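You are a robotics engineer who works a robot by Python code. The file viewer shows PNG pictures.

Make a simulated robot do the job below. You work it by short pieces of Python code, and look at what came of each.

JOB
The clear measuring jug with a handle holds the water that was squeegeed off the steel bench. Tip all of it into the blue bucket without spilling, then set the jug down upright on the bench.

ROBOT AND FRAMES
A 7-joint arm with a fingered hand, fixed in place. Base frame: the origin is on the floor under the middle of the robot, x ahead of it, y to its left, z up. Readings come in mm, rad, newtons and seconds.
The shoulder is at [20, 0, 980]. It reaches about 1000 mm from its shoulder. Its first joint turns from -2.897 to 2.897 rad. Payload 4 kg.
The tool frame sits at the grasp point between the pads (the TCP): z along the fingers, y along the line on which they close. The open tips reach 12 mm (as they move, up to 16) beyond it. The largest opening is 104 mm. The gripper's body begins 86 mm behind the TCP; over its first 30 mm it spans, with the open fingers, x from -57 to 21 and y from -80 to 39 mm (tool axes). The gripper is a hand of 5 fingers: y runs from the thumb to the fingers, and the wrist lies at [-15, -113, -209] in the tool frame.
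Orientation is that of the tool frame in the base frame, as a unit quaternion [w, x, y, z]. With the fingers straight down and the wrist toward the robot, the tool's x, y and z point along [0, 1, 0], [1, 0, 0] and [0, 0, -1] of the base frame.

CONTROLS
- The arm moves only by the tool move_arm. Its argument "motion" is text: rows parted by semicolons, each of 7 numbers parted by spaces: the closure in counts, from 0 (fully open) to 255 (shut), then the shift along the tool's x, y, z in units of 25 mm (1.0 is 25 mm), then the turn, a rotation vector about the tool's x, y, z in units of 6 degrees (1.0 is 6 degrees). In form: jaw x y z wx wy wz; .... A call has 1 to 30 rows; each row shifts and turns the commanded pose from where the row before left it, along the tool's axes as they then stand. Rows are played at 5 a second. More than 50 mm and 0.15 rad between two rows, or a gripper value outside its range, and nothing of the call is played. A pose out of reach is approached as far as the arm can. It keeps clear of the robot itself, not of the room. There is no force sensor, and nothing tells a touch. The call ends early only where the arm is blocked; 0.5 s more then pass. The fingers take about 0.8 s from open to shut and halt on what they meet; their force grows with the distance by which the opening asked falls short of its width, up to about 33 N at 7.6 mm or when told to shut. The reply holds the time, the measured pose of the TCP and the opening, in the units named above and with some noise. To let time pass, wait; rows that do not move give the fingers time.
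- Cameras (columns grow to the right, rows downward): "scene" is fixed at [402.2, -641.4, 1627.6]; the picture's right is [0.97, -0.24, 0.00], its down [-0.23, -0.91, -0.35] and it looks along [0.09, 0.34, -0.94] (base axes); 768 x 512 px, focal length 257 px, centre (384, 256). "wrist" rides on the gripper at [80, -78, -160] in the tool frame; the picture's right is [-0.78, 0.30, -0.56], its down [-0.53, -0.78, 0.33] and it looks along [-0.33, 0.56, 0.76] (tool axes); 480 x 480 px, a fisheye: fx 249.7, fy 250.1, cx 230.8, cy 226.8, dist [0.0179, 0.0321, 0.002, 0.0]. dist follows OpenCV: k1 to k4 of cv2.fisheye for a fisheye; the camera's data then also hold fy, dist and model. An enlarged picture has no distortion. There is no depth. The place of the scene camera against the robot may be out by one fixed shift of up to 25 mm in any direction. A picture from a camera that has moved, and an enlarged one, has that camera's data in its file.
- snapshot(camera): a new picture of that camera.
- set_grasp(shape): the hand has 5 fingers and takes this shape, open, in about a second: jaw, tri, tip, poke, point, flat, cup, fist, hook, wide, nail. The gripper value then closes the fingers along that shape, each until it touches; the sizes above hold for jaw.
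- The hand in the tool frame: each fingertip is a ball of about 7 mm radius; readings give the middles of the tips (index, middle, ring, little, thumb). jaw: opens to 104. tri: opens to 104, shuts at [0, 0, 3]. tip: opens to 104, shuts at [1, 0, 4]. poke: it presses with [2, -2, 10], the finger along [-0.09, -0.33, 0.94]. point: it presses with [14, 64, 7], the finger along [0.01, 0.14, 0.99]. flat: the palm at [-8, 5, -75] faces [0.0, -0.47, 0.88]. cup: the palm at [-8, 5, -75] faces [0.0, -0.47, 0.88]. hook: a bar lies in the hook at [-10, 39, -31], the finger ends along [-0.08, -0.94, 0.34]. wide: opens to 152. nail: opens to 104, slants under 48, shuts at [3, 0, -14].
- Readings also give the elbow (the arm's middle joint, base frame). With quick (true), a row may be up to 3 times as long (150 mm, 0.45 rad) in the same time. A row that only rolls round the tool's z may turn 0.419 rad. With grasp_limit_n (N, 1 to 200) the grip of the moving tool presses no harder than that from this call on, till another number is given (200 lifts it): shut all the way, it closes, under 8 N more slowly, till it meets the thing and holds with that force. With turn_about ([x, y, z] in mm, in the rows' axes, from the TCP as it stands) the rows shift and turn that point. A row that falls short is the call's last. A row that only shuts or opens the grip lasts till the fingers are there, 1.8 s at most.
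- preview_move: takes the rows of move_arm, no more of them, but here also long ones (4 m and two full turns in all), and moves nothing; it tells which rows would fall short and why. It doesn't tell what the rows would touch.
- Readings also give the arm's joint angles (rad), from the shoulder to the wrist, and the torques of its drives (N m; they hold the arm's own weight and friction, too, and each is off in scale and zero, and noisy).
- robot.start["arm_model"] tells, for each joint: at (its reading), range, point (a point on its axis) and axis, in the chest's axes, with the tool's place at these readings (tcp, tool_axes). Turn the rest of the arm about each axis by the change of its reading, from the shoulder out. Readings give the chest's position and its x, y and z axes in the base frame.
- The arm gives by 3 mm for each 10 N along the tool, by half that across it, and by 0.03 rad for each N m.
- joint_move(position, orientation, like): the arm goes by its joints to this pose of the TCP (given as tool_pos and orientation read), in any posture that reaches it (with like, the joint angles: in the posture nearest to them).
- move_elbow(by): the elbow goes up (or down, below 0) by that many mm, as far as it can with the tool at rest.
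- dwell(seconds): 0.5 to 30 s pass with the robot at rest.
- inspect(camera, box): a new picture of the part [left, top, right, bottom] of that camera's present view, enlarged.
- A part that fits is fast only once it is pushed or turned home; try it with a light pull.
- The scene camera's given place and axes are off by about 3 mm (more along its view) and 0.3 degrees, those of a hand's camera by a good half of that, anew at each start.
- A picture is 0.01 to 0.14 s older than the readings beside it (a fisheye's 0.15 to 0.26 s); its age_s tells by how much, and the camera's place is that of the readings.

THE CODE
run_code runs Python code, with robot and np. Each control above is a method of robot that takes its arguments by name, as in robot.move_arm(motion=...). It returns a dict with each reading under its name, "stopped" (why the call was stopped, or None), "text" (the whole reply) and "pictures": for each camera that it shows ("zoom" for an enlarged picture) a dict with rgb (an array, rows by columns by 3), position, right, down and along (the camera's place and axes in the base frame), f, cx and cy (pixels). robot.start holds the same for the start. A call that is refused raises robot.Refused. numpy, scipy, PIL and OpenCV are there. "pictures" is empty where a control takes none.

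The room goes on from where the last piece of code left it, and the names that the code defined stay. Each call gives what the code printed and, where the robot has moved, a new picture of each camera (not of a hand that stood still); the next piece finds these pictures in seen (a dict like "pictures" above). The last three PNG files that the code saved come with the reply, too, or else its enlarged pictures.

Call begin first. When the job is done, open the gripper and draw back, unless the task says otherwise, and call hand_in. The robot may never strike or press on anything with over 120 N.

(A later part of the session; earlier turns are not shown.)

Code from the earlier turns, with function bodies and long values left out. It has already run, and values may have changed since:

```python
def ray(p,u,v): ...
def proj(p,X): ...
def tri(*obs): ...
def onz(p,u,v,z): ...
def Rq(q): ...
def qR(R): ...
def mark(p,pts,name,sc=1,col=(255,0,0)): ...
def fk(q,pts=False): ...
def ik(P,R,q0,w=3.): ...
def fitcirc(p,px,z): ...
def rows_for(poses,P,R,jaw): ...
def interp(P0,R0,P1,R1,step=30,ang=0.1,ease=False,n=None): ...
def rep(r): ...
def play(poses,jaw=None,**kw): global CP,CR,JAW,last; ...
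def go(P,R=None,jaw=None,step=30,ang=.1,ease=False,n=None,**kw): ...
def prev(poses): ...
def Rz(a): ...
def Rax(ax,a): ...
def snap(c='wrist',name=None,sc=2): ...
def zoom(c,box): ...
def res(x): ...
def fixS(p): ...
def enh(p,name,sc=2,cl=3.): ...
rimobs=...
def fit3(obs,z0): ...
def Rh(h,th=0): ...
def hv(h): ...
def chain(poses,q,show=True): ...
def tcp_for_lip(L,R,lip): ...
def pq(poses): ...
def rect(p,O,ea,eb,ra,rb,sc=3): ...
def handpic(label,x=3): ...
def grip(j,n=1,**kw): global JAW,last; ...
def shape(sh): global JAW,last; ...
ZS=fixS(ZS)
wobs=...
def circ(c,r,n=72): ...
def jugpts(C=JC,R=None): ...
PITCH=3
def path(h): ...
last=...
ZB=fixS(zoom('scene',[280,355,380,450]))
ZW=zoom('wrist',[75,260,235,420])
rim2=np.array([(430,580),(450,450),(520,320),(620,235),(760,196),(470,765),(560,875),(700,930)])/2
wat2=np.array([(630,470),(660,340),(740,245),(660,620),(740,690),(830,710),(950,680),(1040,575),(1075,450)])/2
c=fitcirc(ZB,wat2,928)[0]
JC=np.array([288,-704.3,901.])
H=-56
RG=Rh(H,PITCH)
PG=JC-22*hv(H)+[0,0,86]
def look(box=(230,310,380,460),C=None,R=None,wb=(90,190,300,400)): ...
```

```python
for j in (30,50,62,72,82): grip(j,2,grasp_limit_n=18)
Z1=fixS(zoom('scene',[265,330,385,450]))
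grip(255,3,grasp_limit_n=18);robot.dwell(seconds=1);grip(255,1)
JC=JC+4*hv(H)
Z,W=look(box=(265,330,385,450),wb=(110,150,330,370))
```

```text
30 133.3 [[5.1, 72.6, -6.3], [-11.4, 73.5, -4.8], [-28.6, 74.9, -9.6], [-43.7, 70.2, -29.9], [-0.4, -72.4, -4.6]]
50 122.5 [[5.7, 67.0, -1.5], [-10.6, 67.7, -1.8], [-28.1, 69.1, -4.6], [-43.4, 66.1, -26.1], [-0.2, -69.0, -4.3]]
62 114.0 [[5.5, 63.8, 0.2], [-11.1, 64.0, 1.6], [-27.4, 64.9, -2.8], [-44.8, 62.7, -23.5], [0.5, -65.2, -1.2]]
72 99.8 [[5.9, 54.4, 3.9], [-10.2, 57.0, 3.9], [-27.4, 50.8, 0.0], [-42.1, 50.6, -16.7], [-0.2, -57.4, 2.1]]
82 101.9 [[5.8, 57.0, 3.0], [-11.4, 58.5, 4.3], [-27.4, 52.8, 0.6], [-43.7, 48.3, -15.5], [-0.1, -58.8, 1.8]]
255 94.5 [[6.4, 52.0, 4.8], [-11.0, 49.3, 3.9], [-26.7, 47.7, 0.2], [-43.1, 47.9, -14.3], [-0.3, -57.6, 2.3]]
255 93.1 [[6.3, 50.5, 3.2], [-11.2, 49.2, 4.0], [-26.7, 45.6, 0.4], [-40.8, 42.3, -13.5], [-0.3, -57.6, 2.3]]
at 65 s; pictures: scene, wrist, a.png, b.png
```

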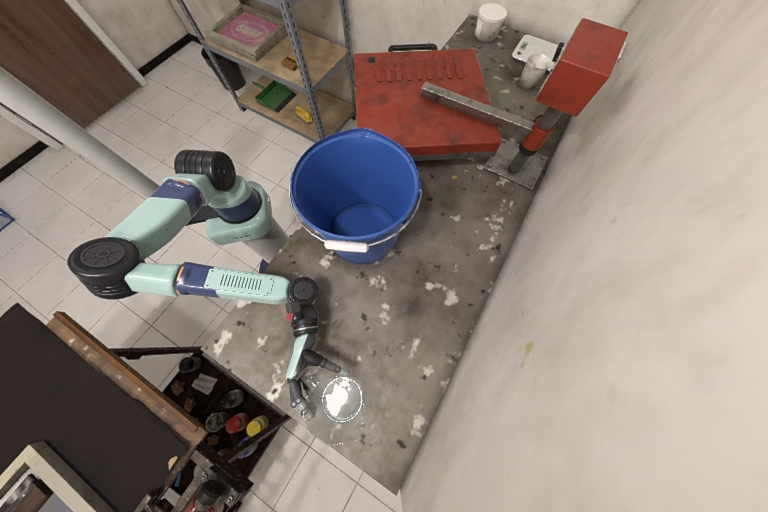

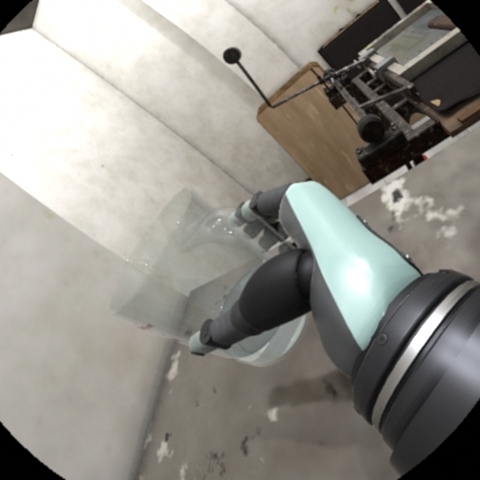

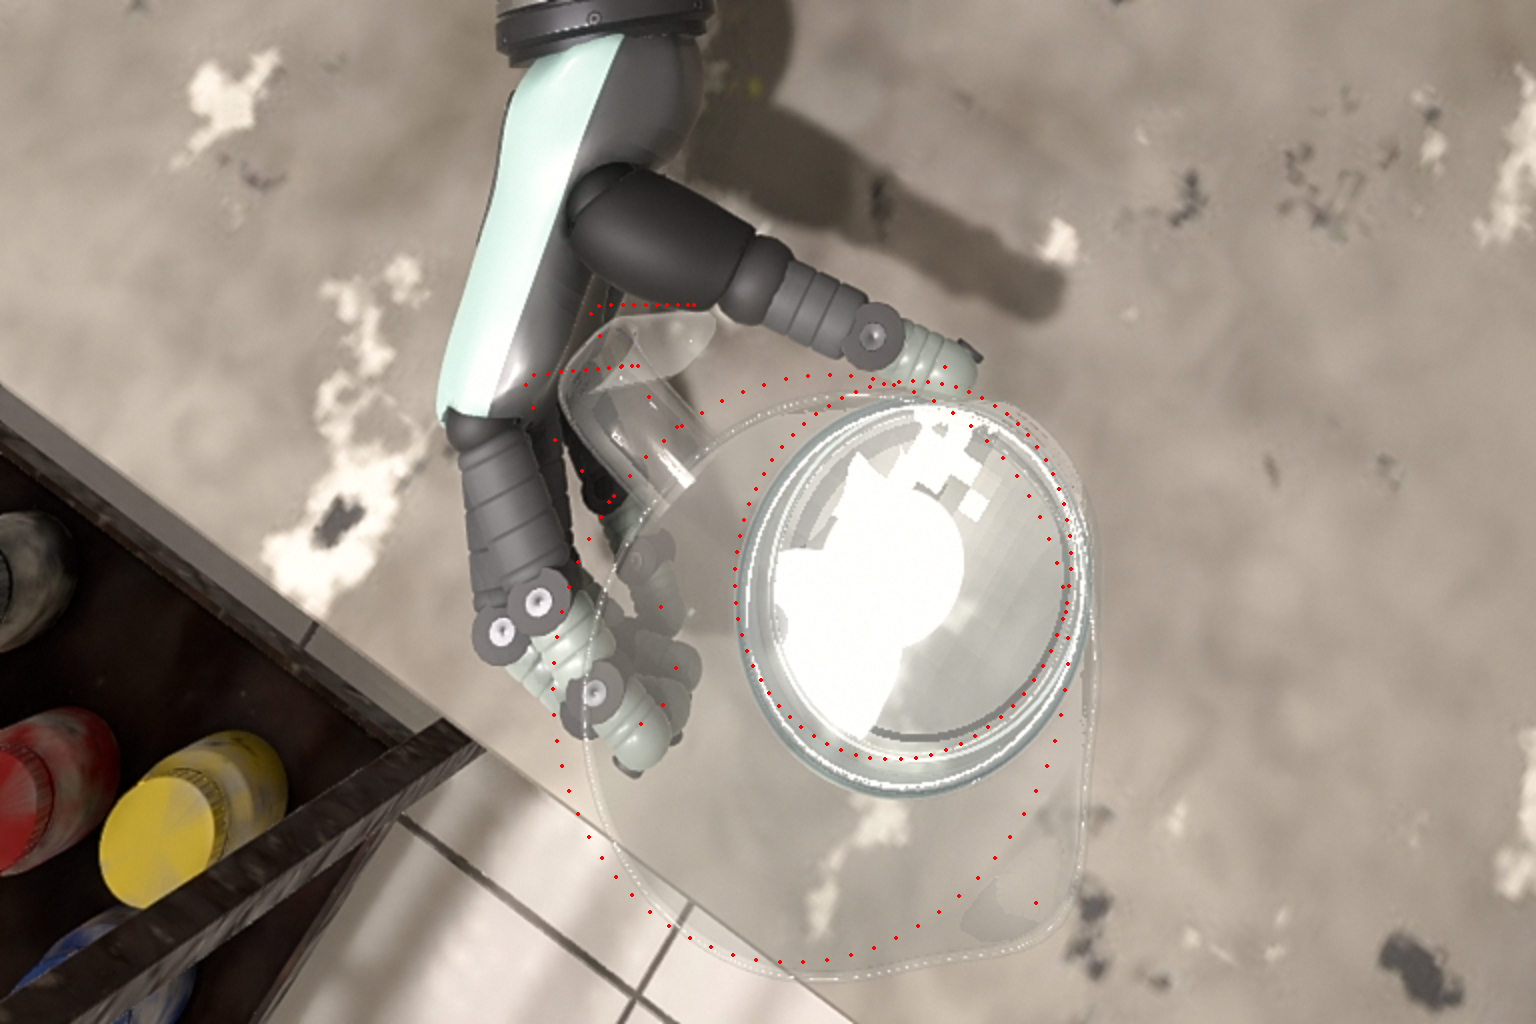

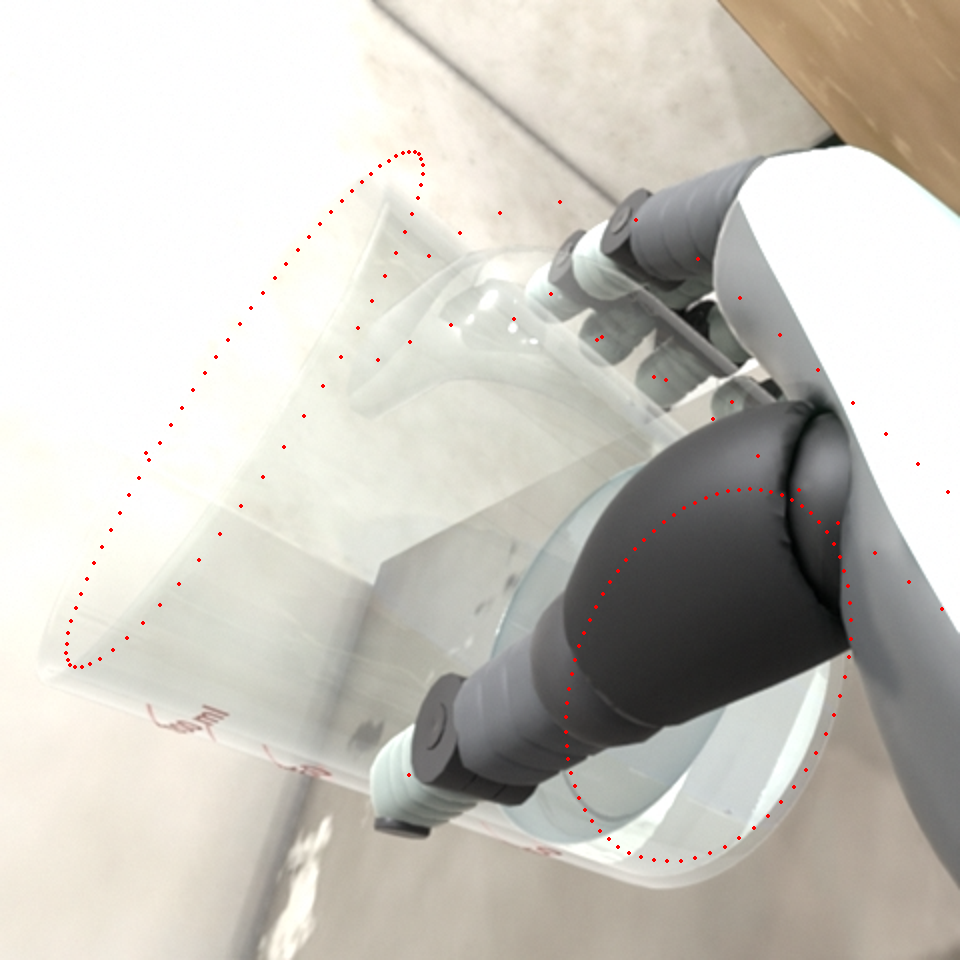

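```python
for i in range(5):
    r=robot.dwell(seconds=2);last=r;print(r['time'],r['width'],r['fingertips'])
Z,W=look(box=(265,330,385,450),wb=(110,150,330,370))
```

```text
67.4 93.3 [[6.3, 50.5, 3.2], [-11.2, 49.2, 4.0], [-26.7, 45.6, 0.4], [-41.7, 42.7, -12.7], [-0.3, -57.6, 2.3]]
69.4 94.8 [[6.0, 51.9, 5.1], [-11.1, 48.9, 4.4], [-26.7, 45.6, 0.4], [-41.6, 44.6, -12.8], [-0.3, -57.6, 2.3]]
71.4 94.9 [[6.0, 51.9, 5.1], [-11.1, 48.9, 4.4], [-26.7, 45.6, 0.4], [-41.8, 44.8, -12.8], [-0.3, -57.6, 2.3]]
73.4 94.9 [[6.0, 51.9, 5.1], [-11.1, 48.9, 4.4], [-26.7, 45.6, 0.4], [-41.8, 44.8, -12.8], [-0.3, -57.6, 2.3]]
75.4 95.0 [[6.0, 51.9, 5.1], [-11.1, 48.9, 4.4], [-26.7, 45.6, 0.4], [-41.8, 44.8, -12.8], [-0.3, -57.6, 2.3]]
at 75 s; pictures: scene, wrist, a.png, b.png
```

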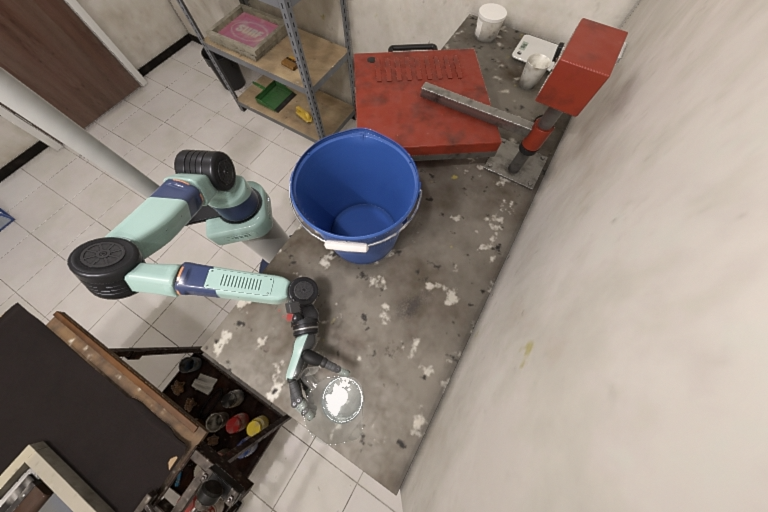

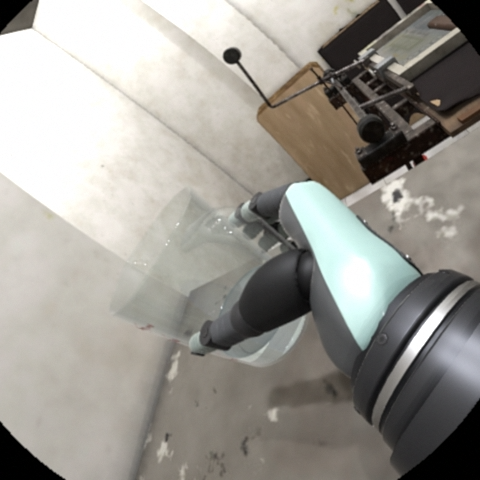

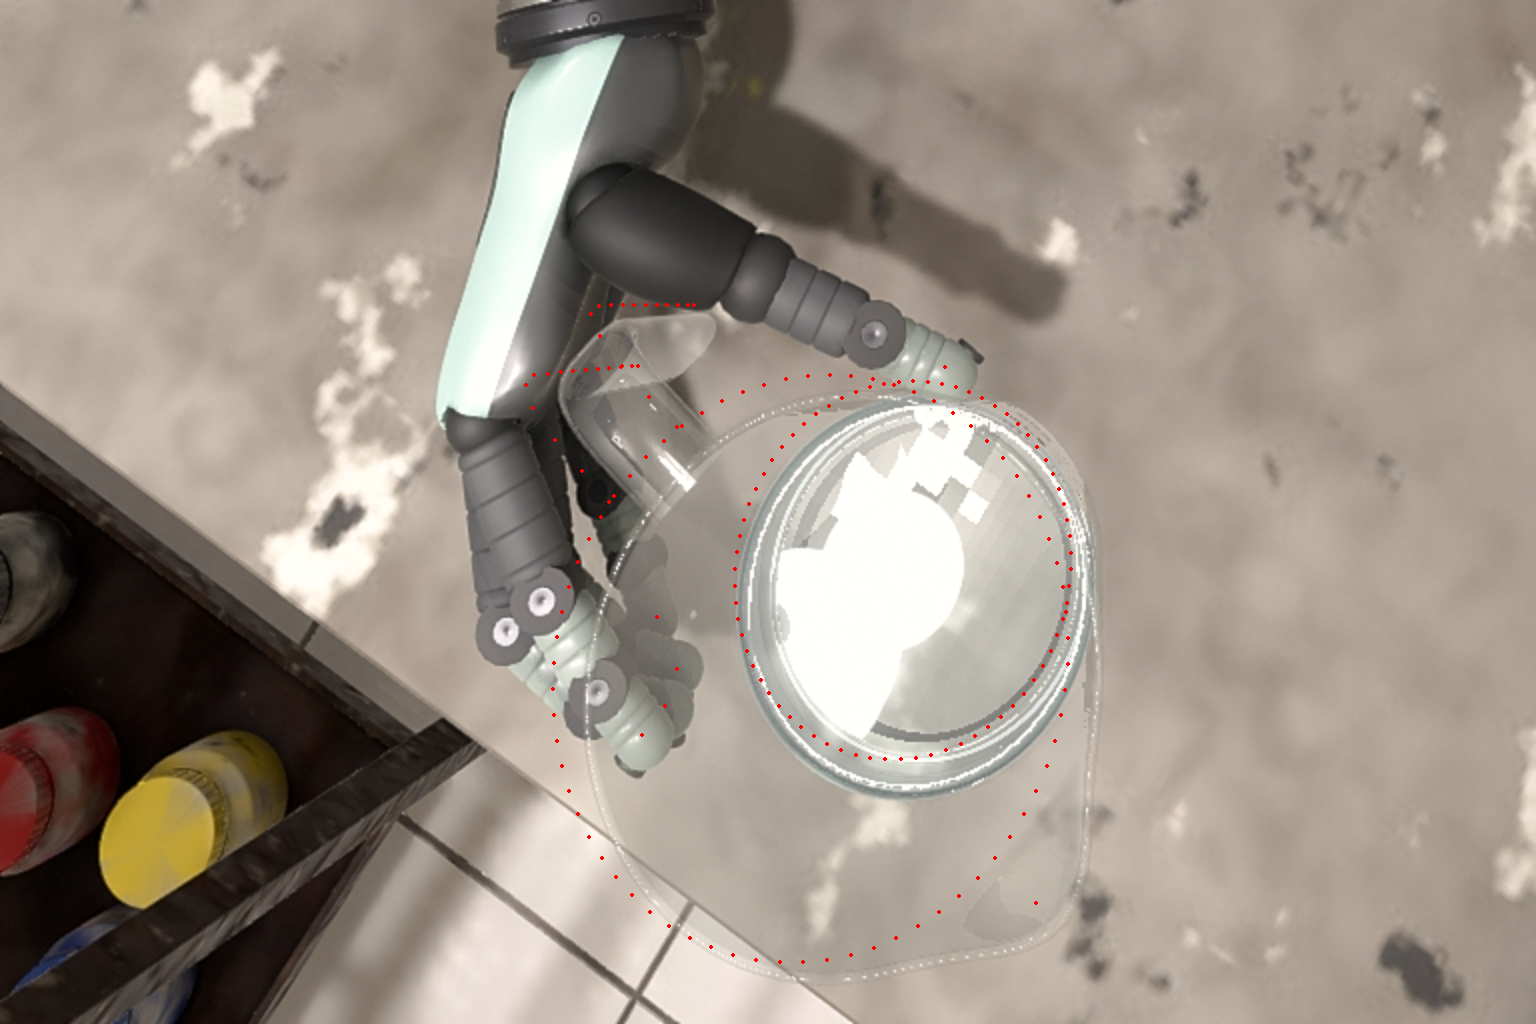

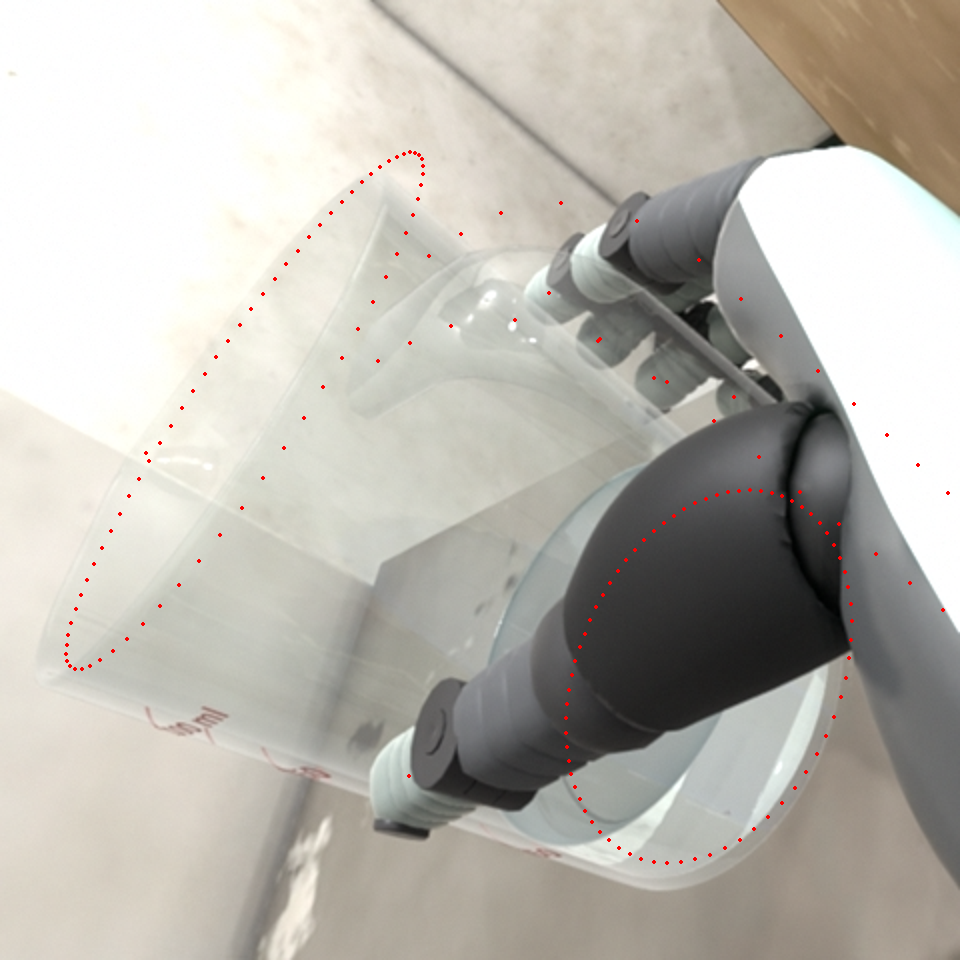

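```python
grip(60,2,grasp_limit_n=200);grip(20,2)
go(PG-75*hv(H)+[0,0,3],RG,ease=True,step=12);robot.dwell(seconds=1)
ZB=fixS(zoom('scene',[285,360,375,450]));enh(ZB,'a.png')
ZH=fixS(zoom('scene',[295,362,335,402]));enh(ZH,'b.png')
ZW=zoom('wrist',[130,205,270,345]);enh(ZW,'c.png')
```

```text
60 114.5 [[6.2, 65.3, 0.3], [-11.0, 66.7, 0.5], [-26.6, 64.1, -3.0], [-41.8, 57.2, -20.3], [1.4, -65.0, -2.0]]
20 140.7 [[5.8, 77.1, -9.4], [-10.6, 78.1, -8.6], [-28.4, 76.8, -12.0], [-43.4, 73.1, -33.3], [-0.1, -78.2, -9.8]]
t 80.3 P [ 235.3 -623.8  990.1] err [1.542 0.082 0.099] rot [-0.091 -0.108  0.078] w 140.7 stopped None
 q [-1.122, -1.152, -1.862, 1.936, 0.291, -1.408, 0.37] tq [-0.35, 19.57, 7.08, -3.24, -1.39, -0.6, -0.02] elbow [-131.5, -310.7, 1136.6]
at 81 s; pictures: scene, wrist, a.png, b.png, c.png
```

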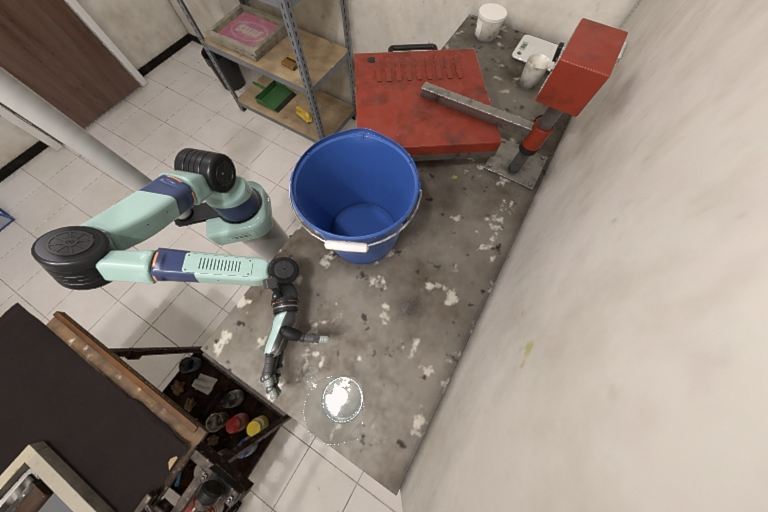

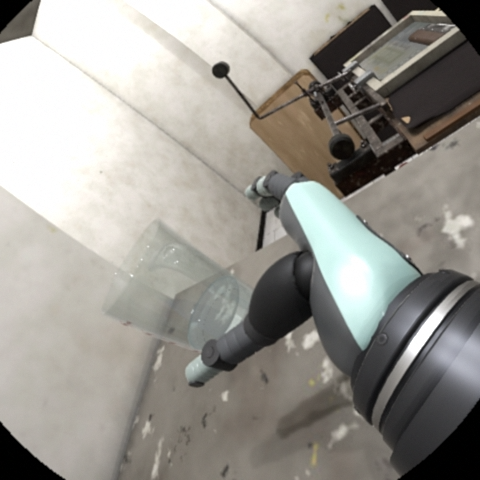

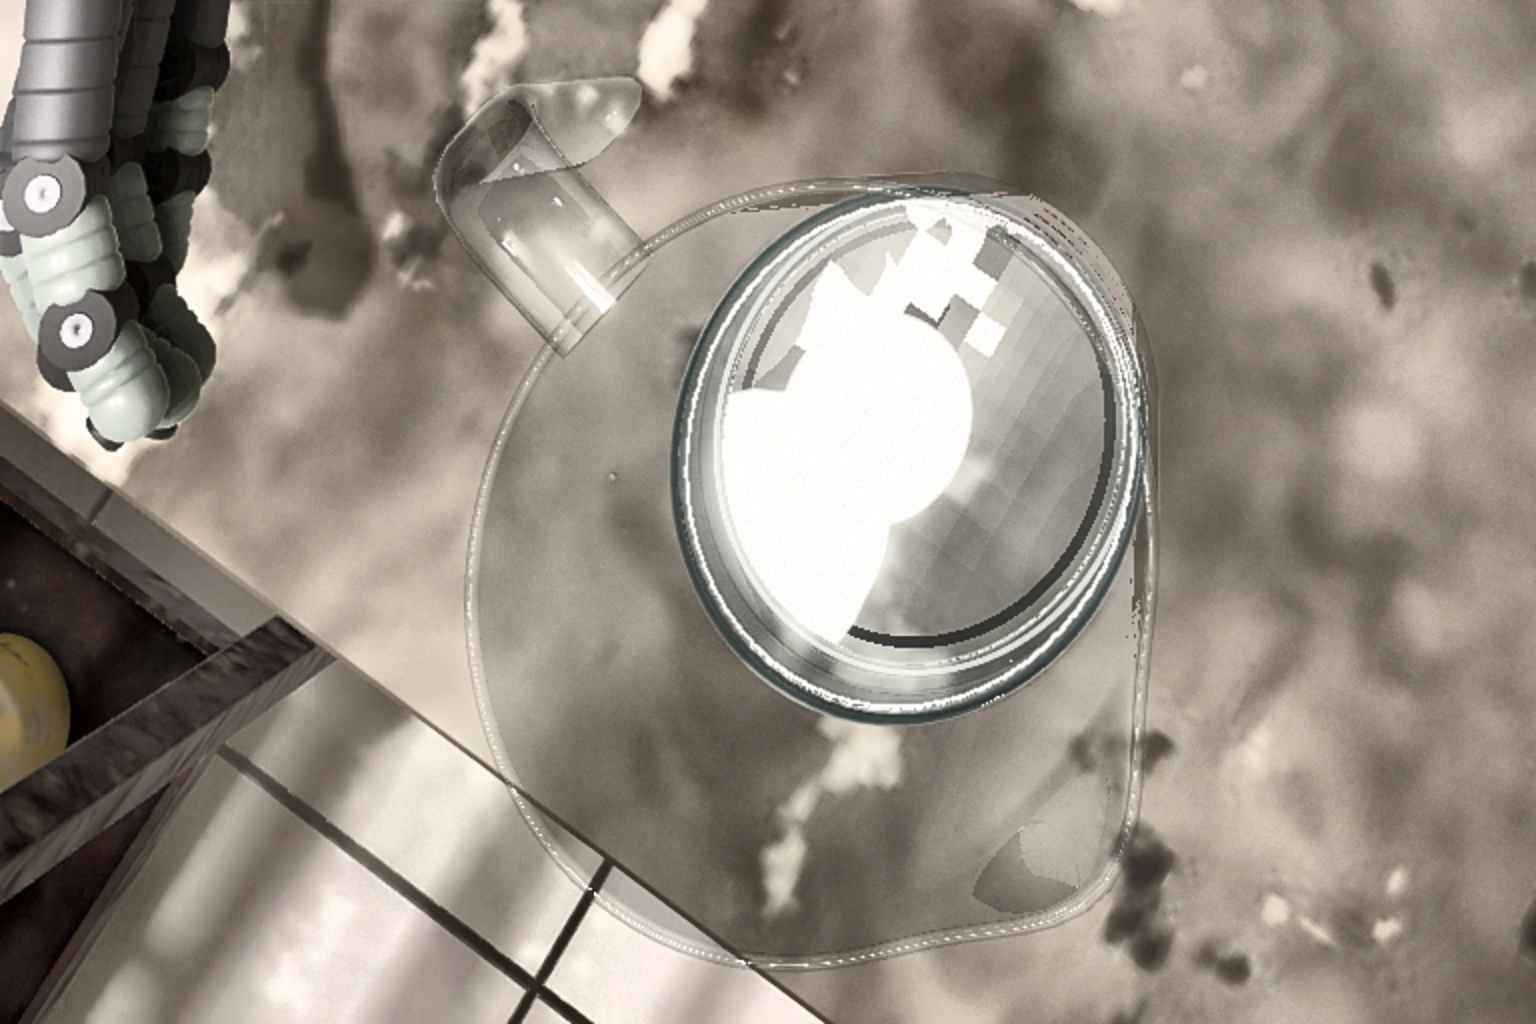

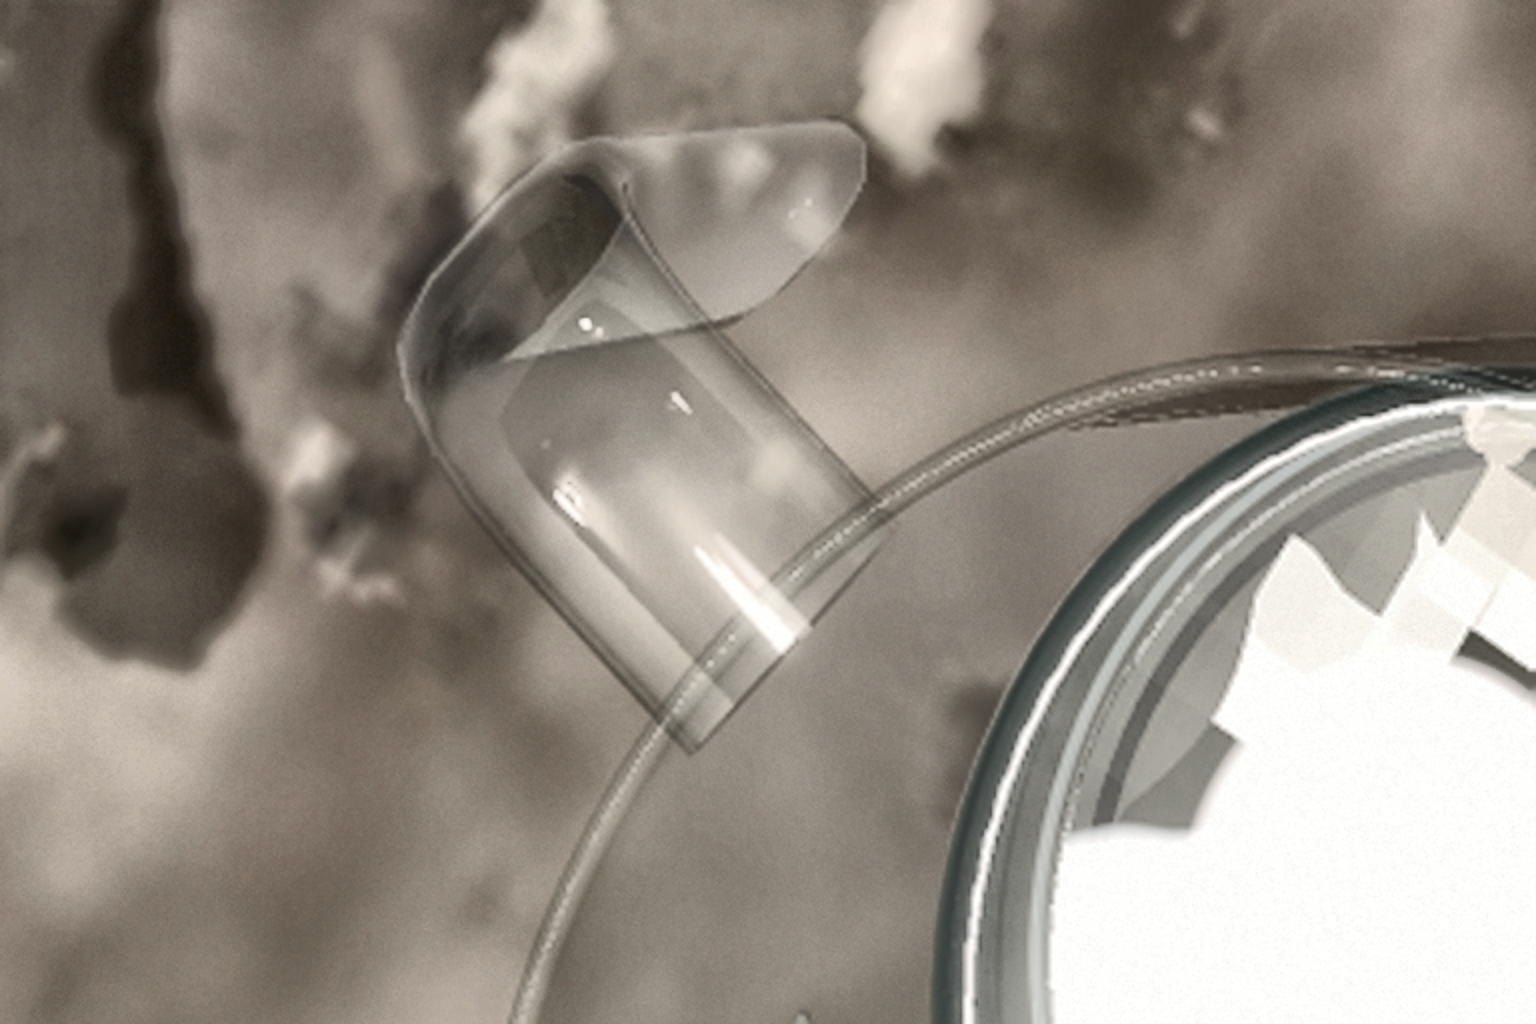

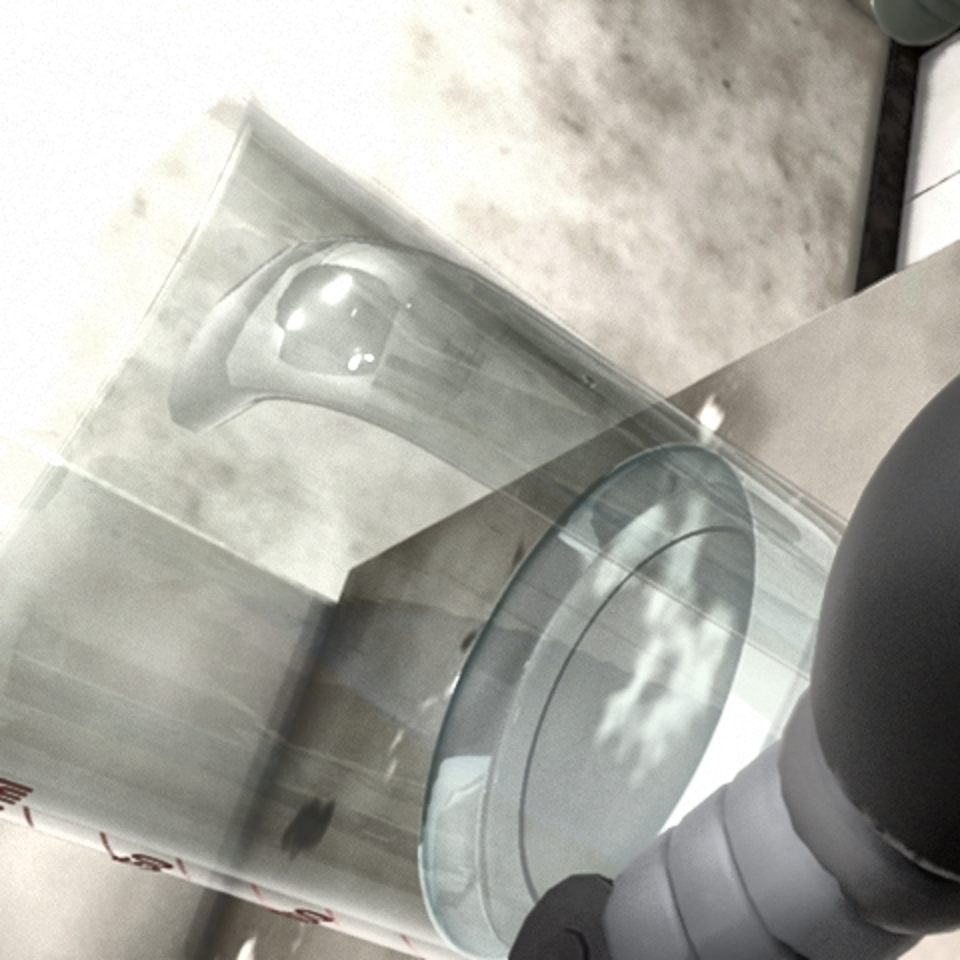

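```python
rim2=np.array([(470,590),(490,465),(545,350),(660,235),(790,186),(510,785),(592,888),(745,962)])/2
wat2=np.array([(672,480),(700,330),(780,230),(715,630),(800,700),(900,724),(1000,697),(1100,590)])/2
c1=fitcirc(ZB,rim2,1042);c2=fitcirc(ZB,wat2,928);print(c1,c2)
c=c1[0]
for p,u,v,zz in ((ZH,520,265,1008),(ZH,450,370,1008),(ZH,605,165,1008),(ZH,780,222,930),(ZH,845,135,930),(ZH,720,310,930),(ZH,795,640,1032),(ZB,1100,885,1042)):
    X=onz(p,u/2,v/2,zz);print(X,np.degrees(np.arctan2(X[1]-c[1],X[0]-c[0])),np.hypot(*(X[:2]-c[:2])))
print(tri((ZH,795/2,640/2),(ZW,208/2,375/2)), tri((ZH,520/2,265/2),(ZW,420/2,330/2)))
tp=np.array(last['fingertips'])@Rq(last['orientation']).T+last['tool_pos'];print(tp[0],onz(ZB,125/2,398/2,tp[0][2]))
```

```text
(array([ 297.303, -712.933,   59.512]), np.float64(0.23450082444537657)) (array([ 296.464, -712.283,   50.197]), np.float64(0.8938302819896222))
[ 241.795 -632.674 1008.   ] 124.66776738588538 97.58332554704967
[ 234.853 -639.371 1008.   ] 130.3292662383744 96.49474503073692
[ 250.008 -626.618 1008.   ] 118.7196993009252 98.42287805179203
[ 244.419 -634.568  930.   ] 124.01271564884824 94.53971100443368
[ 251.738 -628.424  930.   ] 118.33234096940447 96.00976330250258
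[ 237.617 -640.864  930.   ] 129.63050980262318 93.57475313001844
[ 266.407 -665.904 1032.   ] 123.30296676165561 56.269430320296344
[ 335.819 -772.4   1042.   ] -57.06913785060632 70.85152861735293
(array([ 267.456, -665.589, 1032.472]), [0.9, 0.9]) (array([ 243.706, -633.134, 1020.395]), [1.6, 1.6])
[ 166.338 -659.467  996.31 ] [ 164.944 -660.487  996.31 ]
at 81 s; pictures: none, as the robot has not moved
```

```python
JC=np.array([298.3,-711.8,901.]);H=-56.5
HC=JC-95.6*hv(H)
RG=Rh(H,0);PG=HC-2.5*hv(H);PG[2]=998
go(PG-10*hv(H),RG,ease=True,step=8)
shape('jaw')
go(PG,RG,ease=True,step=5)
grip(100,2);grip(170,2);robot.dwell(seconds=.5)
Z=fixS(zoom('scene',[280,345,350,415]));tp=np.array(last['fingertips'])@Rq(last['orientation']).T+last['tool_pos']
enh(Z,'a.png',2,2.);print(tp,HC)
ZW=zoom('wrist',[150,205,290,345]);enh(ZW,'b.png',2,2.)
```

```text
t 82.0 P [ 238.4 -622.2  998. ] err [-0.235 -0.544 -0.001] rot [0.039 0.071 0.146] w 140.7 stopped None
 q [-1.14, -1.162, -1.868, 1.93, 0.251, -1.445, 0.403] tq [-1.13, 19.55, 6.92, -3.53, -1.33, -0.65, -0.03] elbow [-125.8, -317.4, 1132.8]
jaw 95.6 [[5.9, 59.7, 2.6], [-11.1, 59.7, 4.9], [-27.7, 61.4, -0.2], [-43.0, 58.8, -21.2], [0.9, -59.7, 2.1]]
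t 84.2 P [ 242.8 -629.   996.9] err [-1.355  0.995 -1.101] rot [-0.143  0.077  0.107] w 95.6 stopped None
 q [-1.157, -1.169, -1.871, 1.899, 0.25, -1.433, 0.398] tq [-1.1, 19.34, 6.8, -3.65, -1.4, -0.47, -0.04] elbow [-118.6, -317.7, 1129.5]
100 63.6 [[6.2, 39.5, 3.8], [-10.8, 39.2, 3.8], [-26.5, 38.1, -0.2], [-42.3, 39.8, -12.2], [-0.5, -39.6, 2.3]]
170 34.6 [[6.0, 25.0, 3.9], [-11.3, 25.1, 3.8], [-27.0, 24.9, -0.2], [-41.9, 26.2, -11.1], [-0.5, -25.5, 2.9]]
[[ 224.245 -645.87  1003.068]
 [ 224.084 -645.886  985.768]
 [ 222.015 -642.483  970.062]
 [ 214.879 -634.161  955.151]
 [ 265.742 -617.102  996.44 ]] [ 245.535 -632.081  901.   ]
at 88 s; pictures: scene, wrist, a.png, b.png
```

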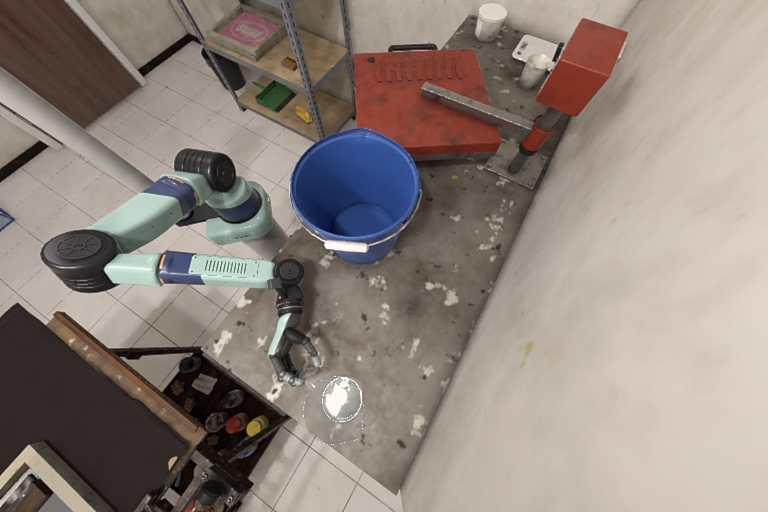

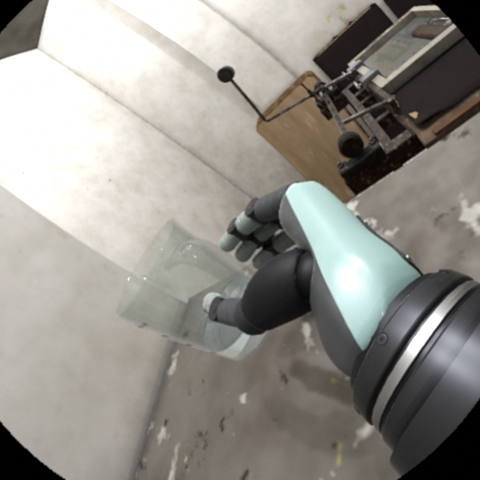

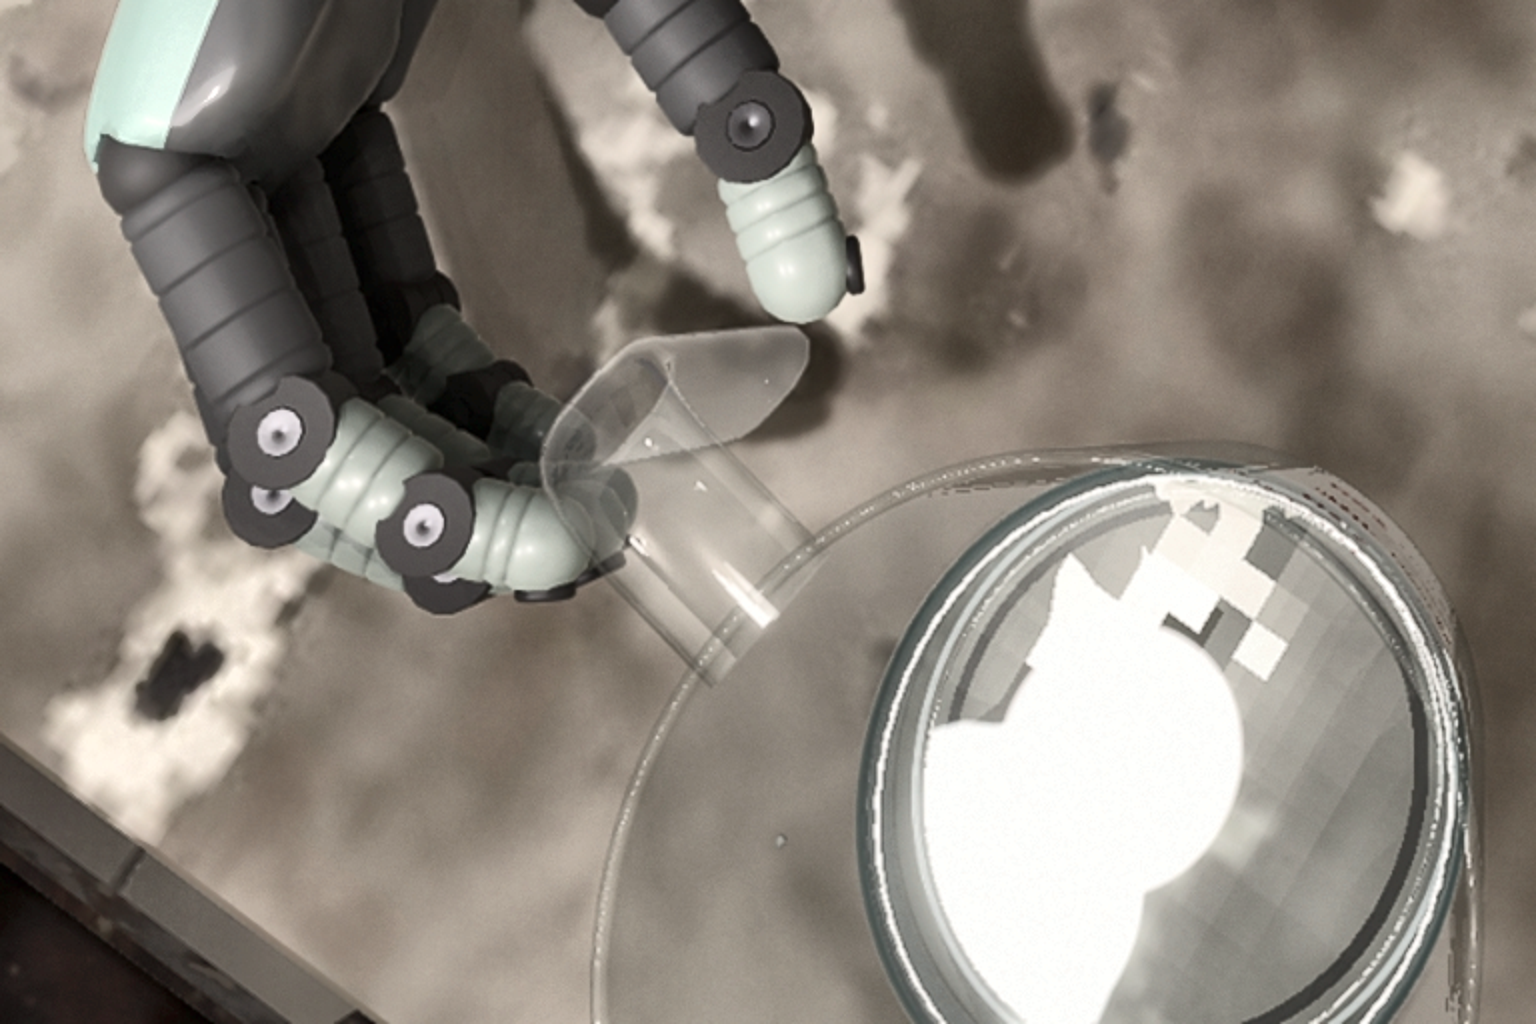

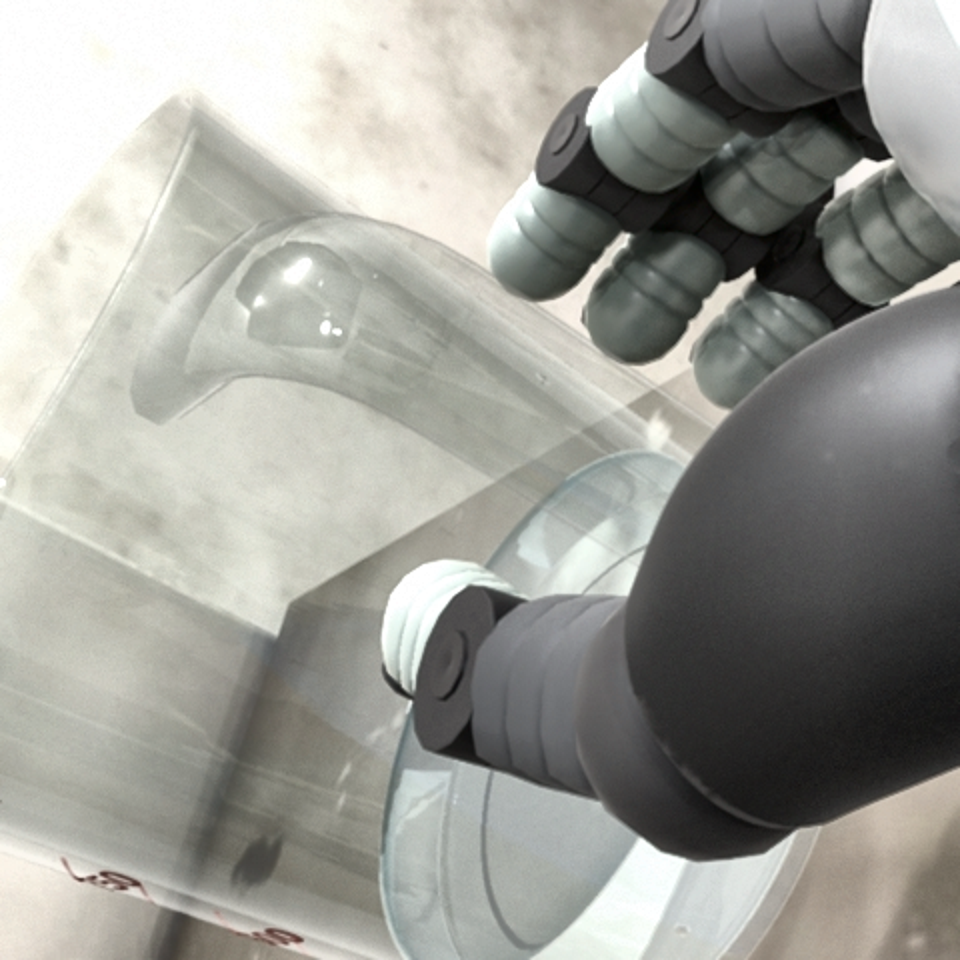

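```python
Pm=np.array(last['tool_pos']);Rm=Rq(last['orientation'])
print(proj(Z,tp)*2,proj(ZW,tp)*2)
Zc=dict(Z);d=np.mean([tp[0]-onz(Z,540/2,545/2,tp[0][2]),tp[4]-onz(Z,797/2,275/2,tp[4][2])],0);print('shift',d);Zc['position']=Z['position']+d
def plane(p,a,b):
    o,d1=ray(p,a[0]/2,a[1]/2);_,d2=ray(p,b[0]/2,b[1]/2);n=np.cross(d1,d2);n/=np.linalg.norm(n);return o,n
def midplane(p,l1,l2):
    o,n1=plane(p,*l1);_,n2=plane(p,*l2);n=n1+n2*np.sign(n1@n2);return o,n/np.linalg.norm(n),np.arccos(abs(n1@n2))
o1,n1,a1=midplane(Zc,((665,337),(790,328)),((605,464),(730,442)))
o2,n2,a2=midplane(ZW,((370,413),(480,478)),((470,272),(610,380)))
for zz in (1005,997,985,970,955):
    X=np.linalg.solve(np.array([n1,n2,[0,0,1]]),[n1@o1,n2@o2,zz]);print(X,Rm.T@(X-Pm))
mark(ZW,[[*HC[:2],zz]+RG[:,1]*sy for zz in range(940,1020,5) for sy in (-11,0,11)],'b.png',2)
mark(Zc,[[*HC[:2],zz]+RG[:,1]*sy for zz in range(930,1020,5) for sy in (-11,0,11)],'a.png',2)
```

```text
[[531.575 522.521]
 [565.281 511.619]
 [579.25  482.393]
 [555.878 431.183]
 [787.581 246.874]] [[543.557 239.208]
 [642.872 303.281]
 [746.081 353.878]
 [880.573 380.787]
 [461.223 620.053]]
shift [-0.84   3.843  0.   ]
[ 242.755 -629.111 1005.   ] [7.999 0.313 0.19 ]
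[ 243.146 -629.421  997.   ] [-0.001  0.139  0.653]
[ 243.733 -629.885  985.   ] [-12.002  -0.123   1.349]
[ 244.467 -630.466  970.   ] [-27.002  -0.45    2.218]
[ 245.2   -631.046  955.   ] [-42.002  -0.777   3.088]
at 88 s; pictures: b.png, a.png
```

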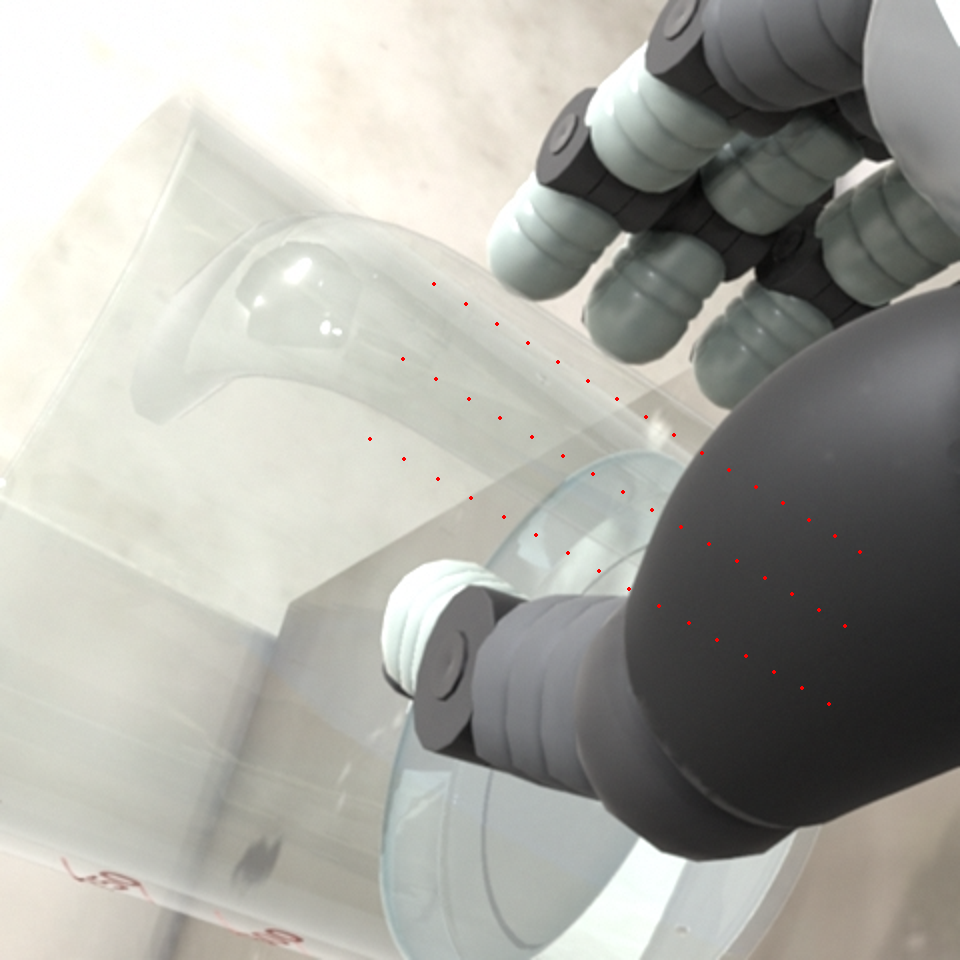

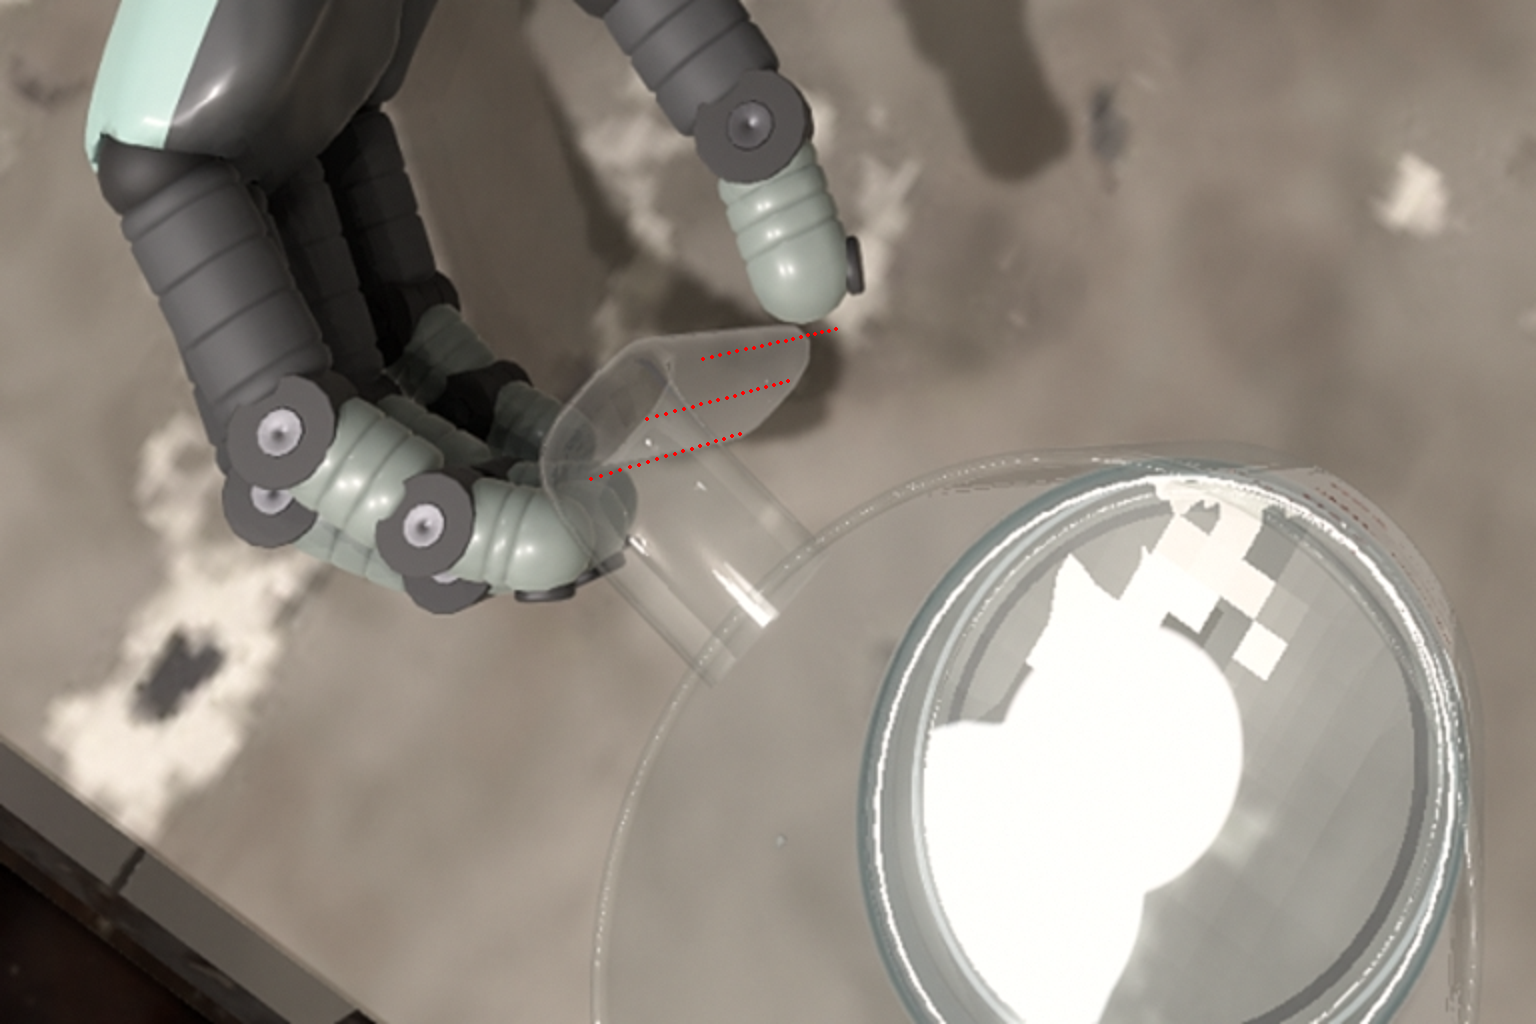

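```python
grip(190,2);grip(205,2);grip(255,3,grasp_limit_n=200)
r=robot.dwell(seconds=1.5);last=r;print(r['width'],r['fingertips']);rep(r)
Z=fixS(zoom('scene',[280,345,380,450]));enh(Z,'a.png',2,2.)
ZW0=zoom('wrist',[110,200,290,380]);enh(ZW0,'b.png',2,2.)
```

```text
190 25.1 [[6.1, 20.2, 3.9], [-10.7, 20.5, 4.4], [-26.7, 20.6, 1.2], [-41.8, 23.1, -11.8], [-0.2, -23.1, 3.4]]
205 20.6 [[6.0, 15.7, 4.5], [-10.8, 17.6, 3.5], [-27.8, 16.8, 1.2], [-42.3, 14.2, -12.6], [-0.1, -16.2, 1.9]]
255 6.1 [[5.9, 7.7, 1.9], [-10.8, 6.4, 1.4], [-27.0, 9.1, -1.9], [-42.3, 12.9, -12.4], [-0.8, 4.3, -3.6]]
1.3 [[7.5, 5.9, 2.6], [-11.2, 6.2, 2.2], [-26.6, 3.5, -1.9], [-42.3, 12.9, -12.4], [0.2, 6.8, -2.6]]
t 93.1 P [ 242.9 -628.9  997. ] err [-1.255  1.095 -1.001] rot [-0.143  0.077  0.107] w 1.3 stopped None
 q [-1.157, -1.169, -1.873, 1.899, 0.25, -1.433, 0.398] tq [-0.47, 19.6, 7.14, -3.56, -1.33, -0.54, 0.03] elbow [-118.6, -318.3, 1130.1]
at 94 s; pictures: scene, wrist, a.png, b.png
```

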